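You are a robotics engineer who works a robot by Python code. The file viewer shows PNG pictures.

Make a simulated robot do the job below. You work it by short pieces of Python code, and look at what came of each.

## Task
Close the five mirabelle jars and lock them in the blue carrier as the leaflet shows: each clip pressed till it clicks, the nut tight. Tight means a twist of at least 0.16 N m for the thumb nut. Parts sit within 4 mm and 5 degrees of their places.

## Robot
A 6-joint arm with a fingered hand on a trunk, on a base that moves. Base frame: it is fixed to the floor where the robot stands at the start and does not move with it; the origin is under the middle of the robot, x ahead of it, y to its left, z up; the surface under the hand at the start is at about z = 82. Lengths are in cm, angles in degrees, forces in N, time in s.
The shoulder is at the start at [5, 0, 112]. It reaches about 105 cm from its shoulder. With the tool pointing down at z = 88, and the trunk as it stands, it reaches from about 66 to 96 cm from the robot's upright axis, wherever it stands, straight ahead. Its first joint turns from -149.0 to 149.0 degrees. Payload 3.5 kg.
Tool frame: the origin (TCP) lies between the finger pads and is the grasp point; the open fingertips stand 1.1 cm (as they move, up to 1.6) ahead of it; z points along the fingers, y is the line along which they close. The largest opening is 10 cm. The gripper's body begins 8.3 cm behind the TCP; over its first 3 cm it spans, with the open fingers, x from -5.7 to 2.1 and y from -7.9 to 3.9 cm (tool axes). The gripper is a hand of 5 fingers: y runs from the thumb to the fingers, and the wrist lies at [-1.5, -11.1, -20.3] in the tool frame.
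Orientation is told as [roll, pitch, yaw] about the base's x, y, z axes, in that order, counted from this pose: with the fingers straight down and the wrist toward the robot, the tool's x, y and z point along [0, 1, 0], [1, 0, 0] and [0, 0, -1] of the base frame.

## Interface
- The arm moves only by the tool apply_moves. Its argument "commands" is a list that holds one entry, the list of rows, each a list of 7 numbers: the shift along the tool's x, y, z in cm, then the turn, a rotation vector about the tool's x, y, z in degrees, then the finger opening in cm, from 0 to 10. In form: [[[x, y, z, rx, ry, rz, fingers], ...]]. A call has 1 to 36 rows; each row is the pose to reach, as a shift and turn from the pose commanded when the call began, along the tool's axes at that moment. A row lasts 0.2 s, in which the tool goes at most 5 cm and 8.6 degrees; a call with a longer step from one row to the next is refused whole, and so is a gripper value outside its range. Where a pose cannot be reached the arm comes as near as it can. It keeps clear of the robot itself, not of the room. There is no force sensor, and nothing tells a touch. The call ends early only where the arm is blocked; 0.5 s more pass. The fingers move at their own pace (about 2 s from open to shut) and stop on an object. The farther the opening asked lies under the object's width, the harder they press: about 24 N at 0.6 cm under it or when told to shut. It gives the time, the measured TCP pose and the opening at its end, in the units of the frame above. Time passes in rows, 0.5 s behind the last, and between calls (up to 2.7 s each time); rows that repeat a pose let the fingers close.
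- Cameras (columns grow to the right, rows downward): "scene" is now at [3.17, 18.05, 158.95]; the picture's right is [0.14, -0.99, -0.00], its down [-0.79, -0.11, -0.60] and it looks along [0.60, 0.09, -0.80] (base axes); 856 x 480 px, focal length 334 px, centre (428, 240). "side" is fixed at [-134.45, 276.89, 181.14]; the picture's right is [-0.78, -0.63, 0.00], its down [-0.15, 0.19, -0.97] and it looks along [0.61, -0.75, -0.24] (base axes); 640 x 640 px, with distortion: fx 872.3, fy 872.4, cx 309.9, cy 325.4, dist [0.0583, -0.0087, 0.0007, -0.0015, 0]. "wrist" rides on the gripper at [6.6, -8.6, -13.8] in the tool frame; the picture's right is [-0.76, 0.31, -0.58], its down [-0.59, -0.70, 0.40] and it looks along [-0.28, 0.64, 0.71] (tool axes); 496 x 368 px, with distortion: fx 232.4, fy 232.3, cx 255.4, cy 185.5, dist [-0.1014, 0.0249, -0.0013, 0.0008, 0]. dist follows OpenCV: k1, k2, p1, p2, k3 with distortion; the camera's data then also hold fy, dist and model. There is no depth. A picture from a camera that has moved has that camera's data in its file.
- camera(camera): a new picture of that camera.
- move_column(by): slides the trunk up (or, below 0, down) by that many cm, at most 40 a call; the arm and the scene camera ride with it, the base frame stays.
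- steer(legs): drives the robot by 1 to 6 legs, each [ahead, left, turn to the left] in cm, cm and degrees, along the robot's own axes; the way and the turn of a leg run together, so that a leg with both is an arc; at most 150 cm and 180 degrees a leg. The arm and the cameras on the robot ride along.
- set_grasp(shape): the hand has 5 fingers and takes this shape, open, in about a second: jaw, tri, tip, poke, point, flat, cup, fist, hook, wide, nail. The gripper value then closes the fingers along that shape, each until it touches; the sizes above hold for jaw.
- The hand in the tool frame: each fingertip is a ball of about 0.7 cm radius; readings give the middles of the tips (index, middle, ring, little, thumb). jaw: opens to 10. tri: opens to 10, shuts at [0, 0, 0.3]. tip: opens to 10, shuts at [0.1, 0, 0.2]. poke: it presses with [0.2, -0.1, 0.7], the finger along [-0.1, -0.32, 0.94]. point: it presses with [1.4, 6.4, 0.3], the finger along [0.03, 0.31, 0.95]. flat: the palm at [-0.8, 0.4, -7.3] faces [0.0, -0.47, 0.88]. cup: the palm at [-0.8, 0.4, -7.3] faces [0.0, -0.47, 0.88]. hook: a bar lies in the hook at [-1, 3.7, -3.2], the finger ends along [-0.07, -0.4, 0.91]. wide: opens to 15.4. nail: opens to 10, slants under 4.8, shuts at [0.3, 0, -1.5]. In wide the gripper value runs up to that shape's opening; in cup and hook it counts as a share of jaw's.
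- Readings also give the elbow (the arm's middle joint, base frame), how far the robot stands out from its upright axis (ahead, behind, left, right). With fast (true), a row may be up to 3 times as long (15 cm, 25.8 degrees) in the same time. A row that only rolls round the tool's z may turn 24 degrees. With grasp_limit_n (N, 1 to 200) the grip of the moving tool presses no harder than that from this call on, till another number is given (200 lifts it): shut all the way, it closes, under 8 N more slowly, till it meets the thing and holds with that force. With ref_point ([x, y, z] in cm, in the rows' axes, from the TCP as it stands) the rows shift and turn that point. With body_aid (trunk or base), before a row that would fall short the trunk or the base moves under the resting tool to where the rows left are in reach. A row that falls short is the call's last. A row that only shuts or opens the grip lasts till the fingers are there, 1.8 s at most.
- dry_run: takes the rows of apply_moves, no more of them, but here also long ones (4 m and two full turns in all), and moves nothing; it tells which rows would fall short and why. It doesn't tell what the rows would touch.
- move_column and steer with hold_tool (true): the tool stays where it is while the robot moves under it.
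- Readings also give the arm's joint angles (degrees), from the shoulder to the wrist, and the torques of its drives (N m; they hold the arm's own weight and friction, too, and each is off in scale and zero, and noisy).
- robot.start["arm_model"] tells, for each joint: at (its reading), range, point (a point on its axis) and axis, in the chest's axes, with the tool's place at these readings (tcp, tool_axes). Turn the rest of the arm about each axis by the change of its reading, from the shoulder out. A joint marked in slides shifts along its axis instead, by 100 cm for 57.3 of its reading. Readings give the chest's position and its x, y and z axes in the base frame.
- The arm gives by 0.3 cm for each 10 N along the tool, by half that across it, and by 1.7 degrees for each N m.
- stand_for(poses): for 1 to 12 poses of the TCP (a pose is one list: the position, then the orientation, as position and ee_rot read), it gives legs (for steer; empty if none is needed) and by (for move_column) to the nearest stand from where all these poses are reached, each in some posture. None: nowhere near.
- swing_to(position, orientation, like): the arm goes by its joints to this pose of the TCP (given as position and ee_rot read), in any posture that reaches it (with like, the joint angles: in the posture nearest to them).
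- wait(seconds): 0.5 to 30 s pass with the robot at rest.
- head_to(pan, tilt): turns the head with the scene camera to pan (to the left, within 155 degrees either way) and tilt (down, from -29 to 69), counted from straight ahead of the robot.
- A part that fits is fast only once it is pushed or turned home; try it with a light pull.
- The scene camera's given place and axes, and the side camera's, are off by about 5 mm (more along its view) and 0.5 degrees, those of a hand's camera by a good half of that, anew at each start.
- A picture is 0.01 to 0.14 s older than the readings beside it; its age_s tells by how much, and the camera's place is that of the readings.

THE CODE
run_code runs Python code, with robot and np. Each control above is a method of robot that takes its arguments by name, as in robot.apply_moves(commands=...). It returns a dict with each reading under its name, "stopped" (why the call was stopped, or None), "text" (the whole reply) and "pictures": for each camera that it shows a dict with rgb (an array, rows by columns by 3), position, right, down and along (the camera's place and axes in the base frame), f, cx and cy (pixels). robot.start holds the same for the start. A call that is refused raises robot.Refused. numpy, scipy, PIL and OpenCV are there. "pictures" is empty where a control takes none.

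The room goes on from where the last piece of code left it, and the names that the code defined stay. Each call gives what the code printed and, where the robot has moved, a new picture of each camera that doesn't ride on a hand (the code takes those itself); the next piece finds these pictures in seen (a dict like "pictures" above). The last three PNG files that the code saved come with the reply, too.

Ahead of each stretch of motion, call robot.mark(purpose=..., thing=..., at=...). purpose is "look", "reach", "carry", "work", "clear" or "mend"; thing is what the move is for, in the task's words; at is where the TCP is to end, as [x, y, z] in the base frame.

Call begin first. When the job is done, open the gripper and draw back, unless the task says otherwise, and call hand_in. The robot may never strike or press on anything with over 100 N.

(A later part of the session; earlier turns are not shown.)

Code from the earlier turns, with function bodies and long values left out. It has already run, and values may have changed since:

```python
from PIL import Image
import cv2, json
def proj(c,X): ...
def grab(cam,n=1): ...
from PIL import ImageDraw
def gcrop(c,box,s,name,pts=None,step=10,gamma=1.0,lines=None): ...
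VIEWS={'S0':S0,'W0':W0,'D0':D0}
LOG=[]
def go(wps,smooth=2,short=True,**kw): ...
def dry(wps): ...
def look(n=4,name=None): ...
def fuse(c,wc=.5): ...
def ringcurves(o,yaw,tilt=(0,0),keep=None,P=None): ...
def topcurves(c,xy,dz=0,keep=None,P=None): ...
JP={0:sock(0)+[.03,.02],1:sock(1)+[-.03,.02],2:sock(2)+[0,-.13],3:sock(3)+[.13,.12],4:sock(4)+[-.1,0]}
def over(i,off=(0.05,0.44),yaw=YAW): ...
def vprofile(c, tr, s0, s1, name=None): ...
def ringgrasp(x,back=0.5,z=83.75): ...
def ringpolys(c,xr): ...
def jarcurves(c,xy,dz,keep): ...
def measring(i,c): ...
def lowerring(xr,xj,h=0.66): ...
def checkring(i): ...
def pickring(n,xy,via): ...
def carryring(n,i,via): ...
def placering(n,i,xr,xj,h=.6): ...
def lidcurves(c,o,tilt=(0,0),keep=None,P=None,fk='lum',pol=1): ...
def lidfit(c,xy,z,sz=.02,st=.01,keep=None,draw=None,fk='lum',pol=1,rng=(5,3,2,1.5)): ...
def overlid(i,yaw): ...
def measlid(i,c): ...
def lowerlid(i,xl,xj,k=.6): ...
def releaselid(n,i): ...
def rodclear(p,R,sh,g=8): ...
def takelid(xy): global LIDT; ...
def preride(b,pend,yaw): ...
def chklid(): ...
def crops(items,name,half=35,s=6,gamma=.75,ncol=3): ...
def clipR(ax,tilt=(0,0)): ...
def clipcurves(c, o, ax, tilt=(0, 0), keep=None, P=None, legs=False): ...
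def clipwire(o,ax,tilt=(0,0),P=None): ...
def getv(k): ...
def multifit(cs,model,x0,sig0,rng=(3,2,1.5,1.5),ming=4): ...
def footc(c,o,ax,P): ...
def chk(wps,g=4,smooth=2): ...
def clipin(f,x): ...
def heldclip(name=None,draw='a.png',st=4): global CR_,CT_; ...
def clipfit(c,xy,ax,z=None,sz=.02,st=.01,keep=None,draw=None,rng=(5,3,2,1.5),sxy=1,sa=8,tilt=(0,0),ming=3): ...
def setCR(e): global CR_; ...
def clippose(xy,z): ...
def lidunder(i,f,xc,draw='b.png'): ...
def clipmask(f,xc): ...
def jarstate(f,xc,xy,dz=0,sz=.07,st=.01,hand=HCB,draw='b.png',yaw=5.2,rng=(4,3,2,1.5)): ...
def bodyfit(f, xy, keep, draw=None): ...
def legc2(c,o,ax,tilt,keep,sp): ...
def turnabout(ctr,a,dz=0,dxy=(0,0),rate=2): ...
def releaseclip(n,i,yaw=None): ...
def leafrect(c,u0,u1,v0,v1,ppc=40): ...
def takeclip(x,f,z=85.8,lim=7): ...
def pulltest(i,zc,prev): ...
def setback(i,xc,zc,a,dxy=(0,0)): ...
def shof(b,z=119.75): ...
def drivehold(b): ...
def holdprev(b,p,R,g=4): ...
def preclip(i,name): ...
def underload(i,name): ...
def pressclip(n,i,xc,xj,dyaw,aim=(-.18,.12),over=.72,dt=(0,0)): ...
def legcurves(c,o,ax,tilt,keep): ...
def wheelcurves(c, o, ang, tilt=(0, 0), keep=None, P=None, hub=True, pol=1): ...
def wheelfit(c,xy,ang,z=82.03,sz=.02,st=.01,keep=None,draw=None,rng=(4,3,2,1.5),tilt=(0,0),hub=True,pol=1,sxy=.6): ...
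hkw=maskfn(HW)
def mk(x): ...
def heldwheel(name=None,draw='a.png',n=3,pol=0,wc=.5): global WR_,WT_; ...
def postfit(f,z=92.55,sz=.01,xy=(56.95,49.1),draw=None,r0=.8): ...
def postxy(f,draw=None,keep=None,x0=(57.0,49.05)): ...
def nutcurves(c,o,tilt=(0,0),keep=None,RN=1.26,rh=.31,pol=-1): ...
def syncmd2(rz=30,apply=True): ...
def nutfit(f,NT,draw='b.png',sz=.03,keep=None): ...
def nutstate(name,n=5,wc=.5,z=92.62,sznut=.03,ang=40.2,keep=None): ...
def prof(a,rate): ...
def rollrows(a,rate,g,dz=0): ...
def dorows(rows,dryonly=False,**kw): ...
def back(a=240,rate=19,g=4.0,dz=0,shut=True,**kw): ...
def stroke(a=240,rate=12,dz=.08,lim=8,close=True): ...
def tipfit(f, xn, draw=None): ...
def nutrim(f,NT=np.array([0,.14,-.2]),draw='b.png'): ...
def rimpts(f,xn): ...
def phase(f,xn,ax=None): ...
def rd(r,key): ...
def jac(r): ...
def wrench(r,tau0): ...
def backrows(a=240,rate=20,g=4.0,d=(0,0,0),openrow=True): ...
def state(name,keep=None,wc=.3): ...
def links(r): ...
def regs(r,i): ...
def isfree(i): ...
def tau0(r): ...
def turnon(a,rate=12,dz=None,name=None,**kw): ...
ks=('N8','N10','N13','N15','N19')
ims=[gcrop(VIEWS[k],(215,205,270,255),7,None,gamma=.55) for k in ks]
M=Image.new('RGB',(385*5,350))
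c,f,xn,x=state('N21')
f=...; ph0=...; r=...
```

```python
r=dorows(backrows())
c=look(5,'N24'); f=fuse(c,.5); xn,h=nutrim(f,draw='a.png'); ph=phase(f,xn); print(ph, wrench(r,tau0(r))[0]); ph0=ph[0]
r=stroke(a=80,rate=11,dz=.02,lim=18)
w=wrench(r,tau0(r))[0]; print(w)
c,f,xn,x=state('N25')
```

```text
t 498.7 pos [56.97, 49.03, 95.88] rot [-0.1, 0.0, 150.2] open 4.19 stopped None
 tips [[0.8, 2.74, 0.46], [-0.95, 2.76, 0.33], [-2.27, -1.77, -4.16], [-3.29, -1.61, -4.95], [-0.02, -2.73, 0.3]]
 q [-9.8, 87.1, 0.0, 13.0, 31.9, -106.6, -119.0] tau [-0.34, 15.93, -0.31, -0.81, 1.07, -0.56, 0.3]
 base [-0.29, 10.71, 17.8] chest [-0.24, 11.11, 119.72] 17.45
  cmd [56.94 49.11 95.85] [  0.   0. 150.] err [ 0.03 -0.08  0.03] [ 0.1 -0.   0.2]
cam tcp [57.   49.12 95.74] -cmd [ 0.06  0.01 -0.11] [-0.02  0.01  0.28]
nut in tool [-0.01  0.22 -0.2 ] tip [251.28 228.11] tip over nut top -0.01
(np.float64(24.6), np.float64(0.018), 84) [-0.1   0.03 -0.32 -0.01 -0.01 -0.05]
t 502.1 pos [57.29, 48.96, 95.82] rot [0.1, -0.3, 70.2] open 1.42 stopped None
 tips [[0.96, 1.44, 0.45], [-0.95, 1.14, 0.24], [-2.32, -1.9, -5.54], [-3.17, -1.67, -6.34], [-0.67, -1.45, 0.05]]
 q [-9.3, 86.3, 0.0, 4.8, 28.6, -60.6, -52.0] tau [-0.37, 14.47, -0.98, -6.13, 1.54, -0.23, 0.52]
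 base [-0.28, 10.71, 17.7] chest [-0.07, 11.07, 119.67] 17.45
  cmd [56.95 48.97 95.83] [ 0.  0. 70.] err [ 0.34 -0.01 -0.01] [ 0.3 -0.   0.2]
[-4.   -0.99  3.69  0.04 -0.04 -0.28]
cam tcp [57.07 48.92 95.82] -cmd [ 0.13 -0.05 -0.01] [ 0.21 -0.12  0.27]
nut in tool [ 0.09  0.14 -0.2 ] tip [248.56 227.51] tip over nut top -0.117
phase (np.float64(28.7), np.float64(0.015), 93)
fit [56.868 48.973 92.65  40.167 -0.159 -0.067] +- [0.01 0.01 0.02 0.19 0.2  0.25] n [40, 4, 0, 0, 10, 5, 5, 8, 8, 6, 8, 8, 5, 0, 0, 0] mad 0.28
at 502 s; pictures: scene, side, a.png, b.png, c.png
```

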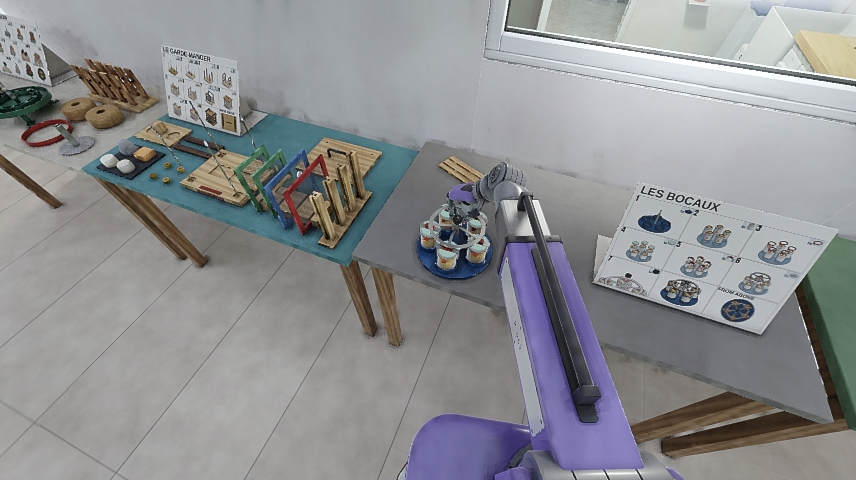

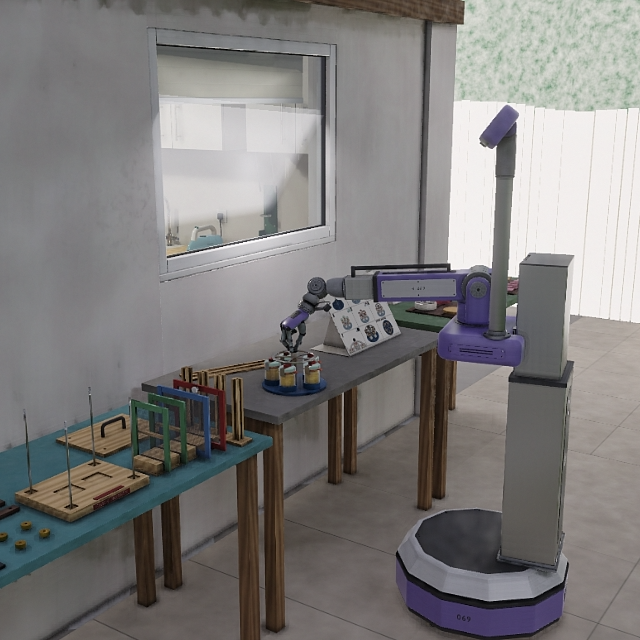

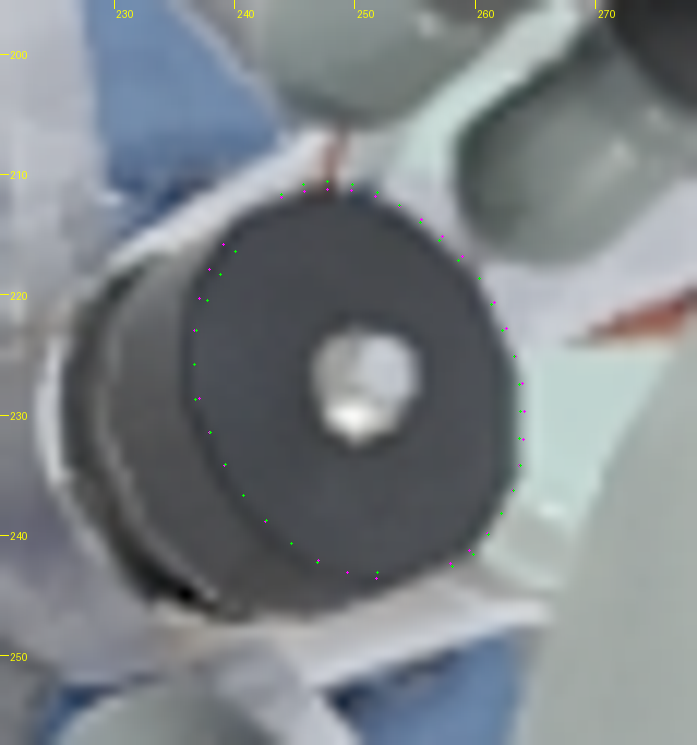

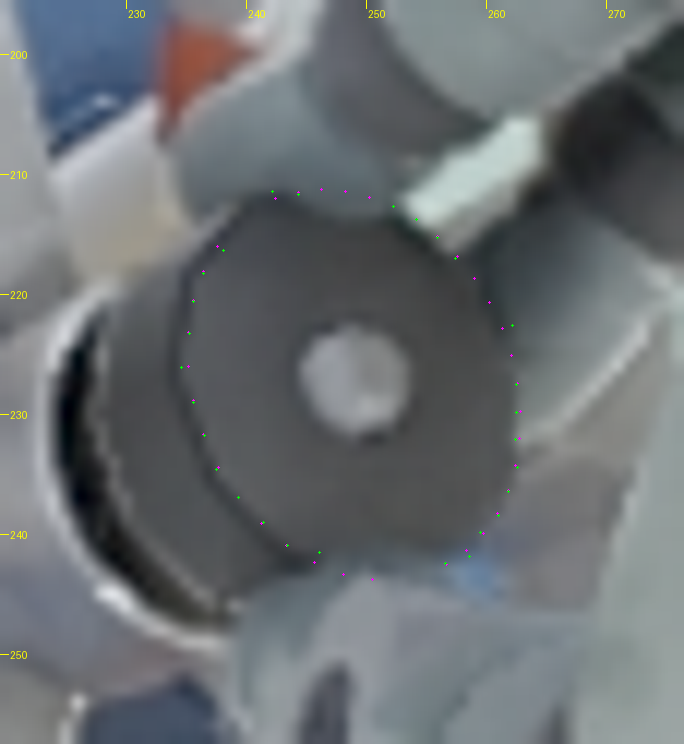

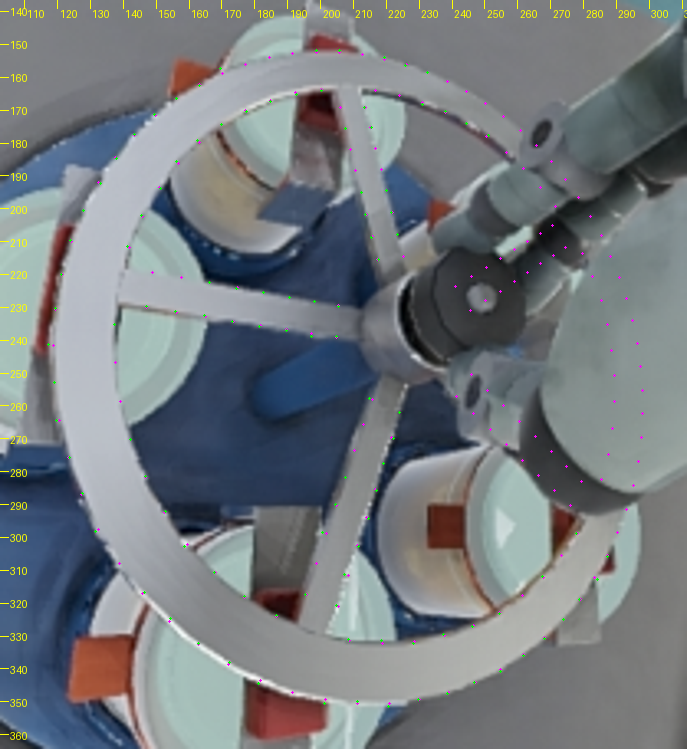

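```python
W=[w]; RS_=[r]
for i in range(4):
    r=robot.wait(seconds=.5); LOG.append(r); RS_.append(r); W.append(wrench(r,tau0(r))[0]); print(W[-1],r['opening'],r['fingertips'][4],rd(r,'joint torques'))
print(np.mean(W,0))
```

```text
[-3.38 -1.11  2.86  0.01  0.   -0.27] 1.25 [-0.67, -1.45, 0.05] [-0.24 14.48 -0.2  -4.87  1.36 -0.24  0.56]
[-3.7  -1.53  3.73  0.01 -0.01 -0.33] 1.25 [-0.67, -1.45, 0.05] [-0.31 14.95 -0.52 -5.54  1.37 -0.24  0.6 ]
[-3.49 -1.75  3.6   0.    0.01 -0.26] 1.25 [-0.67, -1.45, 0.05] [-0.1  15.01 -0.63 -5.13  1.3  -0.29  0.56]
[-3.44 -1.79  3.92  0.    0.   -0.26] 1.25 [-0.67, -1.45, 0.05] [-0.04 15.18 -1.   -5.19  1.32 -0.25  0.56]
[-3.602 -1.434  3.56   0.012 -0.008 -0.28 ]
at 504 s; pictures: scene, side
```

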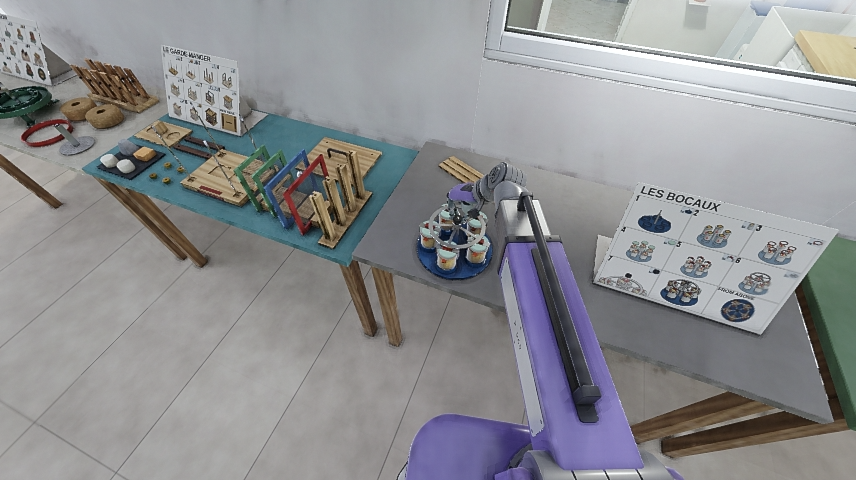

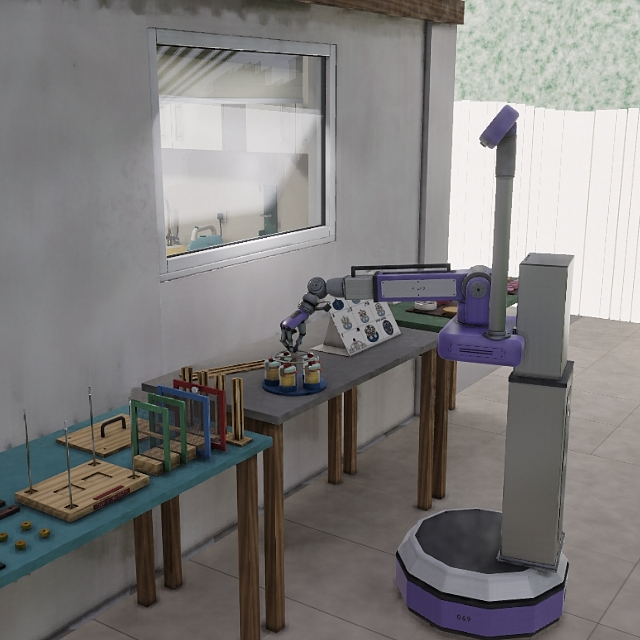

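```python
wps=[((56.95,48.97,100),70,6,2),((57.5,46.5,107),66,7,3),((60,38,113),55,7,3.5)]
res=chk(wps,7); dry(wps)
robot.mark(purpose='clear',thing='thumb nut',at=[60,38,113])
r=dorows([[0,0,0,0,0,0,4.6]])
print('free',wrench(r,tau0(r))[0])
c=look(6,'F1'); f=fuse(c,.5); xn,h=nutrim(f,draw='a.png'); print(phase(f,xn))
x=wheelfit(f,(56.9,49.0),40.2,z=92.62,sz=.1,st=1,keep=hkw,draw='c.png',pol=0,rng=(3,2,1.5),sxy=.3,hub=False)
```

```text
rows 10 leaf (np.float64(30.2), 'curl') rod (np.float64(1.9), 'fing') L 54.3 56.1 q5 75.0
10 every row is in reach
fingertips at the last pose, as now bent (base frame): [[60.1, 39.6, 112.6], [61.4, 38.5, 112.8], [60.8, 35.1, 118.5], [61.7, 34.8, 119.3], [59.8, 36.4, 112.9]]
t 506.1 pos [56.87, 49.04, 95.82] rot [-0.2, 0.0, 70.3] open 4.7 stopped None
 tips [[0.94, 3.0, 0.36], [-0.75, 3.14, 0.38], [-2.37, -1.68, -4.17], [-3.3, -1.51, -4.82], [-0.15, -3.12, 0.23]]
 q [-9.4, 86.4, 0.0, 4.7, 28.2, -60.7, -51.7] tau [-0.41, 13.4, -0.54, -1.33, 1.06, 0.26, 0.24]
 base [-0.29, 10.71, 17.8] chest [-0.3, 11.05, 119.75] 17.46
  cmd [56.95 48.97 95.83] [ 0.  0. 70.] err [-0.08  0.07 -0.01] [-0.1 -0.2  0.3]
free [-0.21  0.4  -0.1   0.01 -0.02  0.  ]
cam tcp [57.06 48.73 96.02] -cmd [ 0.11 -0.24  0.19] [-0.08 -0.18  0.2 ]
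nut in tool [-0.02  0.19 -0.2 ] tip [249.86 227.55] tip over nut top -0.114
(np.float64(2.8), np.float64(0.017), 112)
fit [56.906 49.    92.605 40.277 -0.206 -0.163] +- [0.01 0.01 0.03 0.19 0.3  0.58] n [34, 3, 0, 4, 9, 6, 6, 7, 8, 6, 6, 5, 4, 0, 1, 0] mad 0.31
at 506 s; pictures: scene, side, a.png, c.png
```

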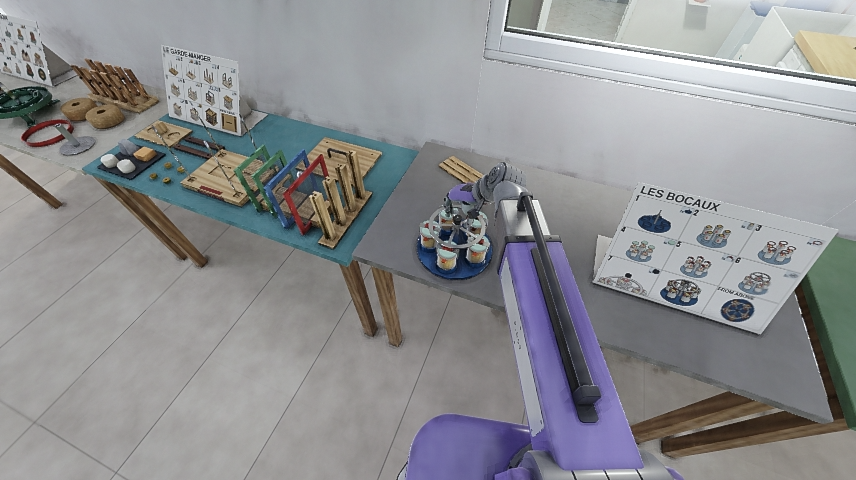

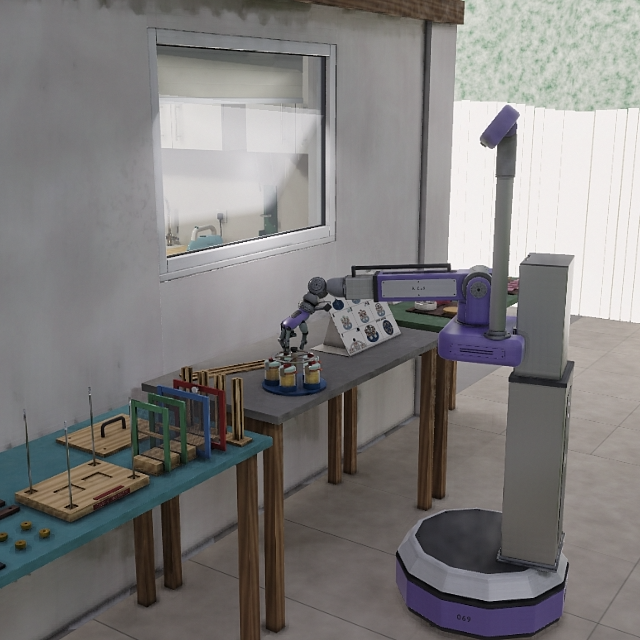

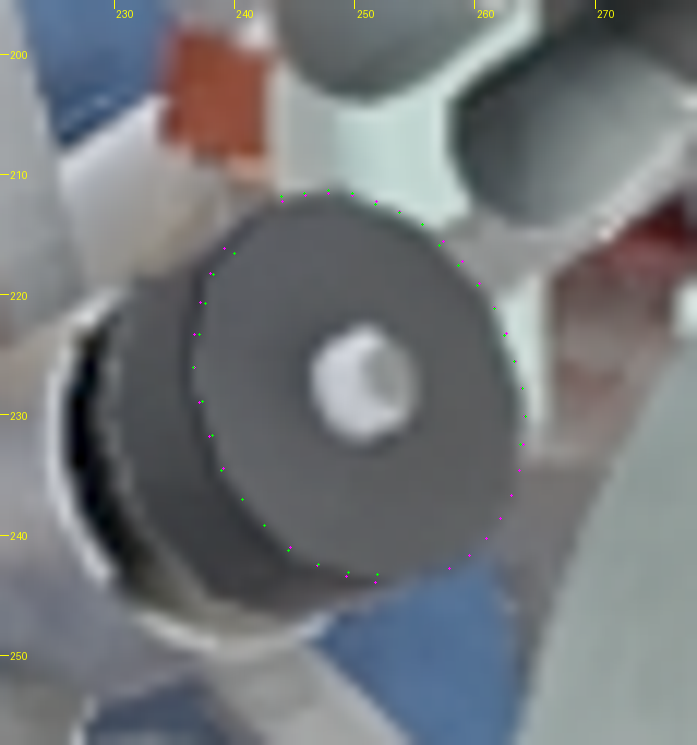

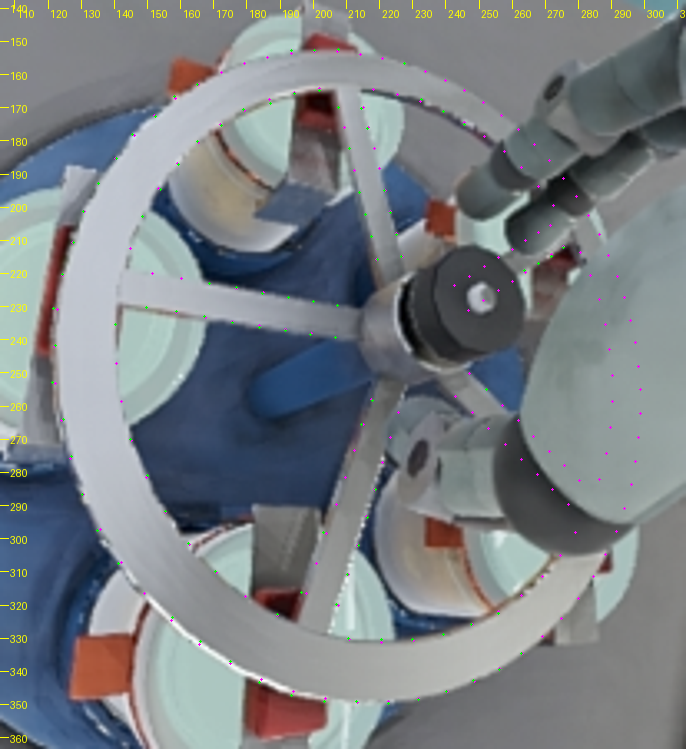

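```python
r=go(wps)
c=look(6,'F2'); f=fuse(c,.5)
uv=proj(f,(56.9,49,90))[0]; print(uv)
gcrop(f,(max(uv[0]-110,0),max(uv[1]-110,0),uv[0]+110,min(uv[1]+110,368)),5,'a.png',step=0,gamma=.85)
c=grab('scene',6); gcrop(c,(400,190,510,290),10,'b.png',step=0)
c=grab('side',6); gcrop(c,(250,330,340,405),12,'c.png',step=0)
```

```text
t 508.6 pos [59.92, 37.95, 113.07] rot [0.2, 0.2, 55.1] open 7.09 stopped None
  rows 10 err [-0.08 -0.05  0.07] [-0.   0.3  0.1]
cam tcp [ 59.75  38.   113.16] -cmd [-0.25  0.    0.16] [-0.    0.28  0.08]
[141.239 198.99 ]
at 509 s; pictures: scene, side, a.png, b.png, c.png
```

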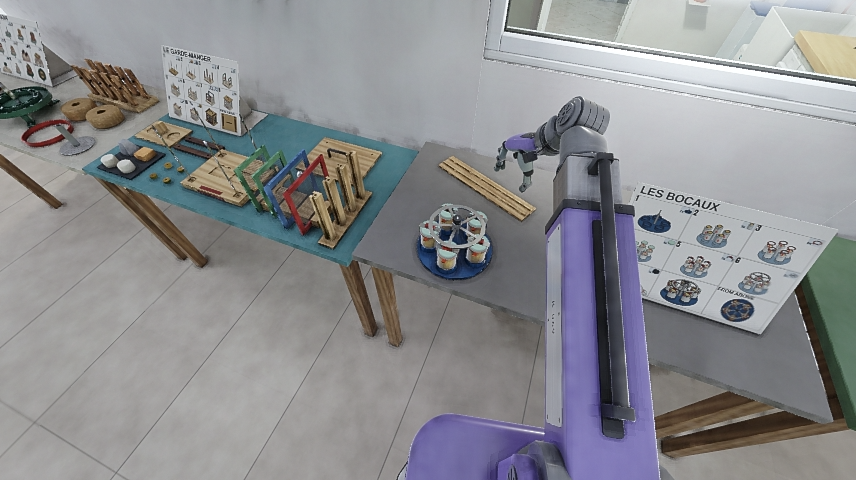

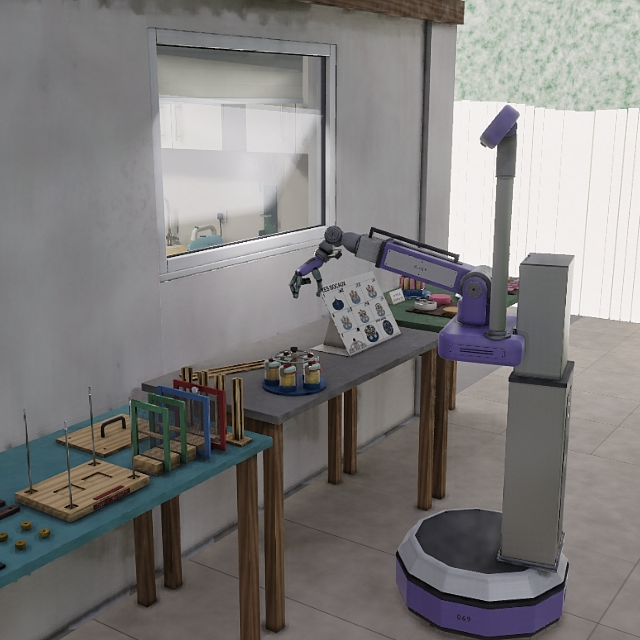

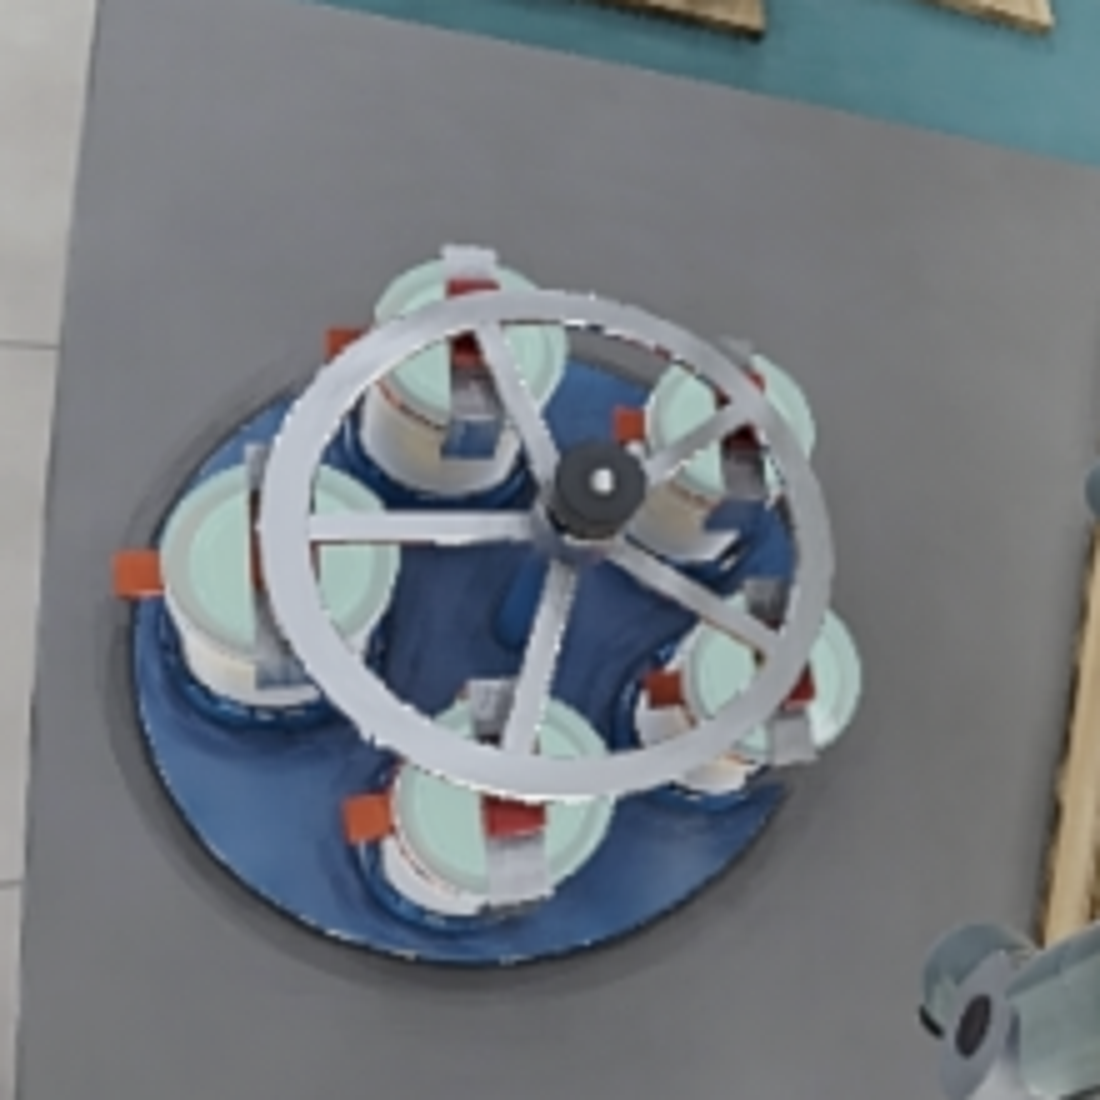

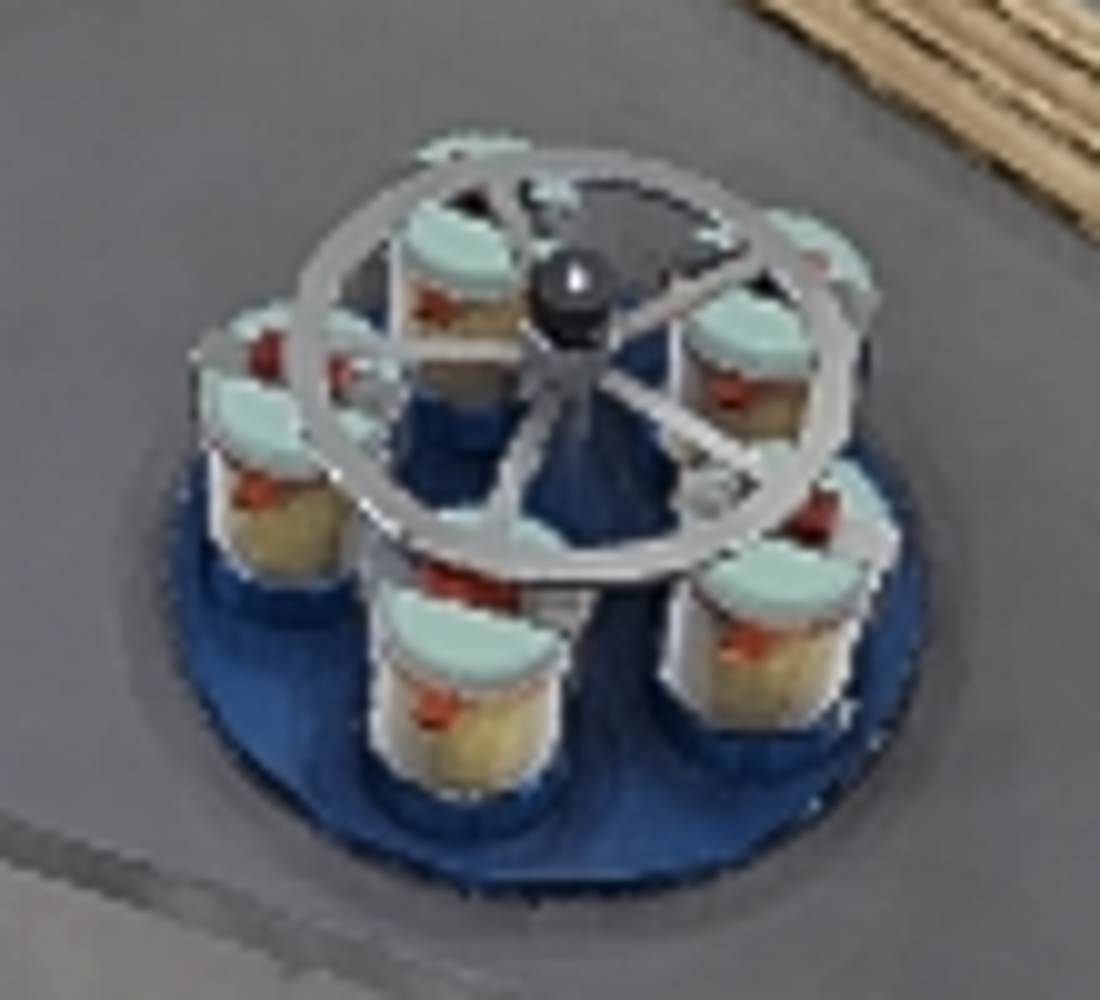

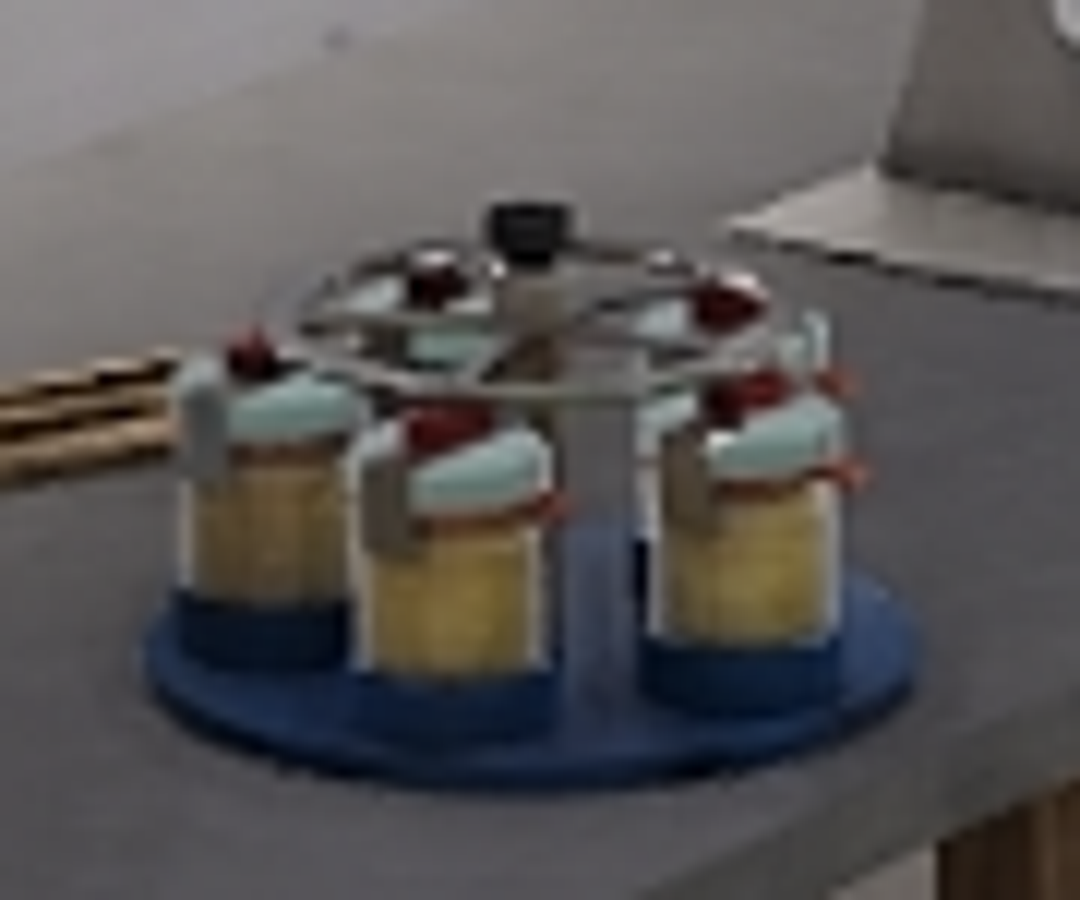

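```python
print(JP)
f=fuse(VIEWS['F2'],.5)
x=wheelfit(f,(56.9,49.0),40.2,z=92.62,sz=.1,st=1,keep=None,draw=None,pol=0,rng=(3,2,1.5),sxy=.3,hub=False)
def orth(f,z,s=36,h=14):
    g=np.arange(-h,h,1/s); U,V=np.meshgrid(g,g); a=np.radians(4.35)
    X=56.9-V*np.cos(a)+U*np.sin(a); Y=48.95-V*np.sin(a)-U*np.cos(a)
    uv=proj(f,np.stack([X.ravel(),Y.ravel(),np.full(X.size,z)],1)).reshape(*X.shape,2).astype(np.float32)
    im=Image.fromarray(cv2.remap(f['rgb'],uv[...,0],uv[...,1],cv2.INTER_CUBIC)); d=ImageDraw.Draw(im)
    for k in range(5):
        b=np.radians(36+72*k); cx,cy=(h-7.6*np.sin(b))*s,(h-7.6*np.cos(b))*s
        d.line([(cx-3.3*s,cy),(cx+3.3*s,cy)],fill=(255,0,255)); d.line([(cx,cy-1*s),(cx,cy+4.5*s)],fill=(255,0,255))
    return im
orth(f,91.6).save('a.png'); orth(fuse(VIEWS['W61']),91.6).save('b.png'); orth(f,90.3).save('c.png')
```

```text
{0: array([49.343, 48.386]), 1: array([55.09 , 41.515]), 2: array([63.402, 44.786]), 3: array([62.839, 53.982]), 4: array([53.912, 55.996])}
fit [56.968 48.907 92.615 40.158  0.014  0.016] +- [0.02 0.03 0.06 0.22 0.41 0.42] n [63, 10, 6, 6, 9, 8, 4, 8, 8, 6, 8, 6, 8, 9, 7, 8] mad 0.23
at 509 s; pictures: a.png, b.png, c.png
```

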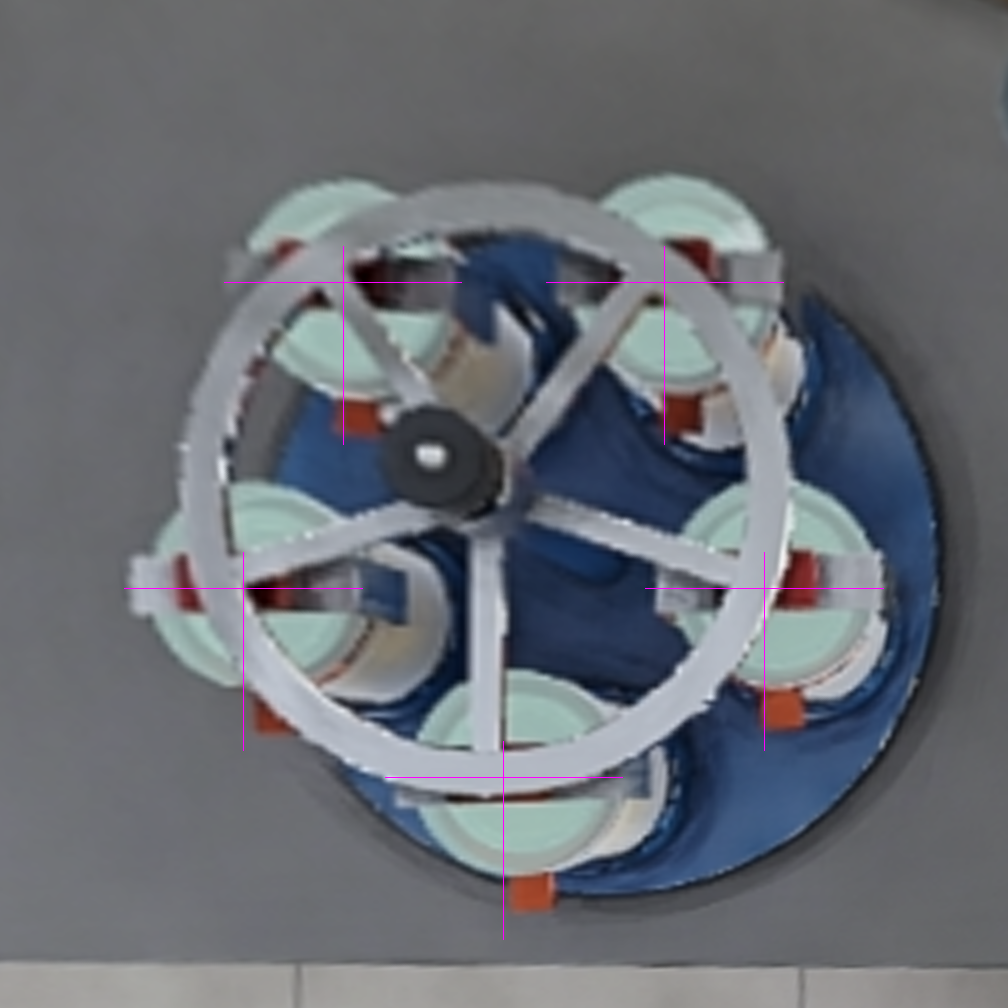

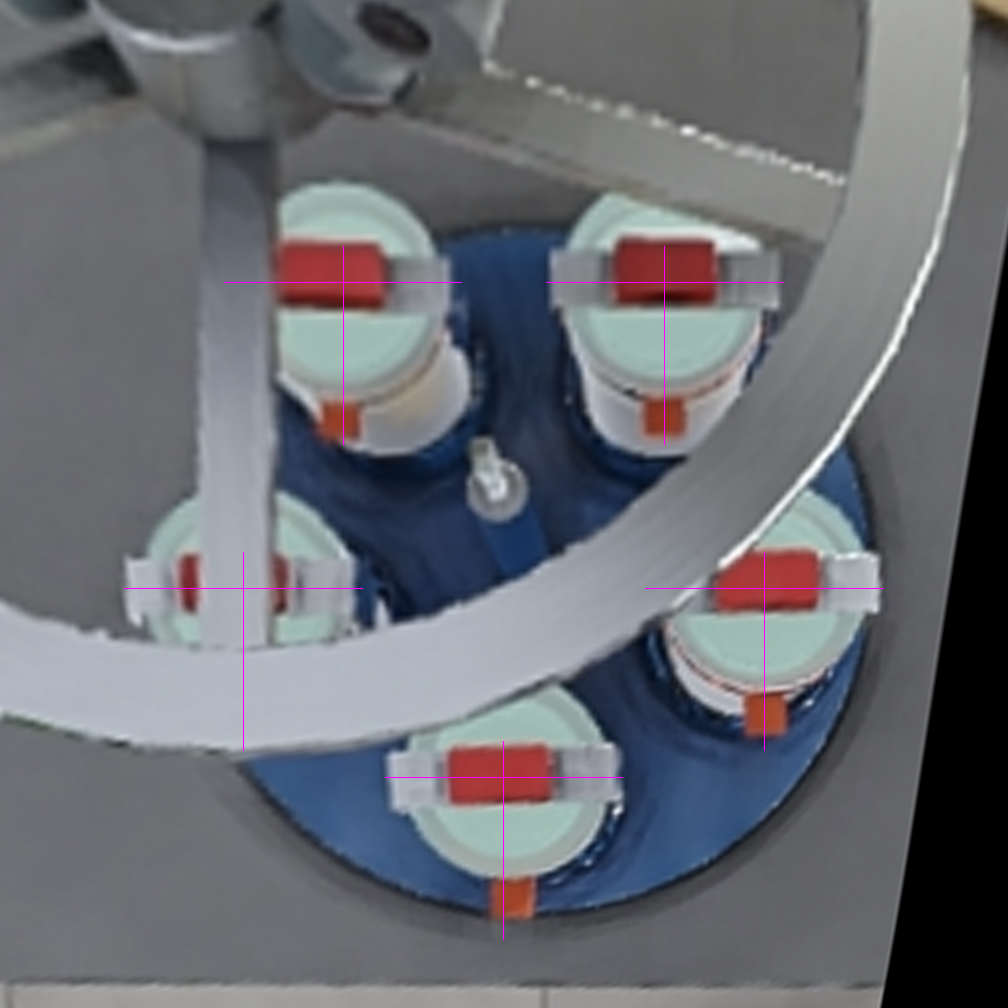

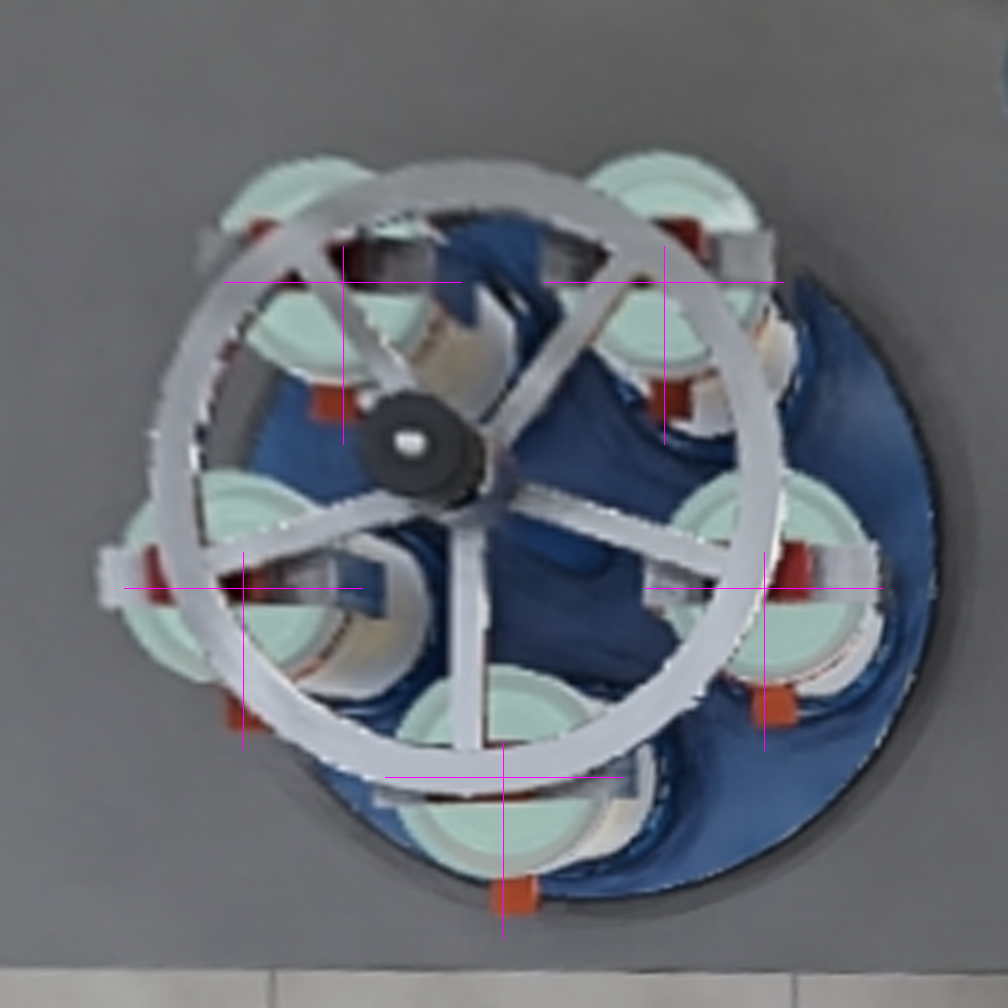

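Request:
hand_in()

```text
Handed in.
```

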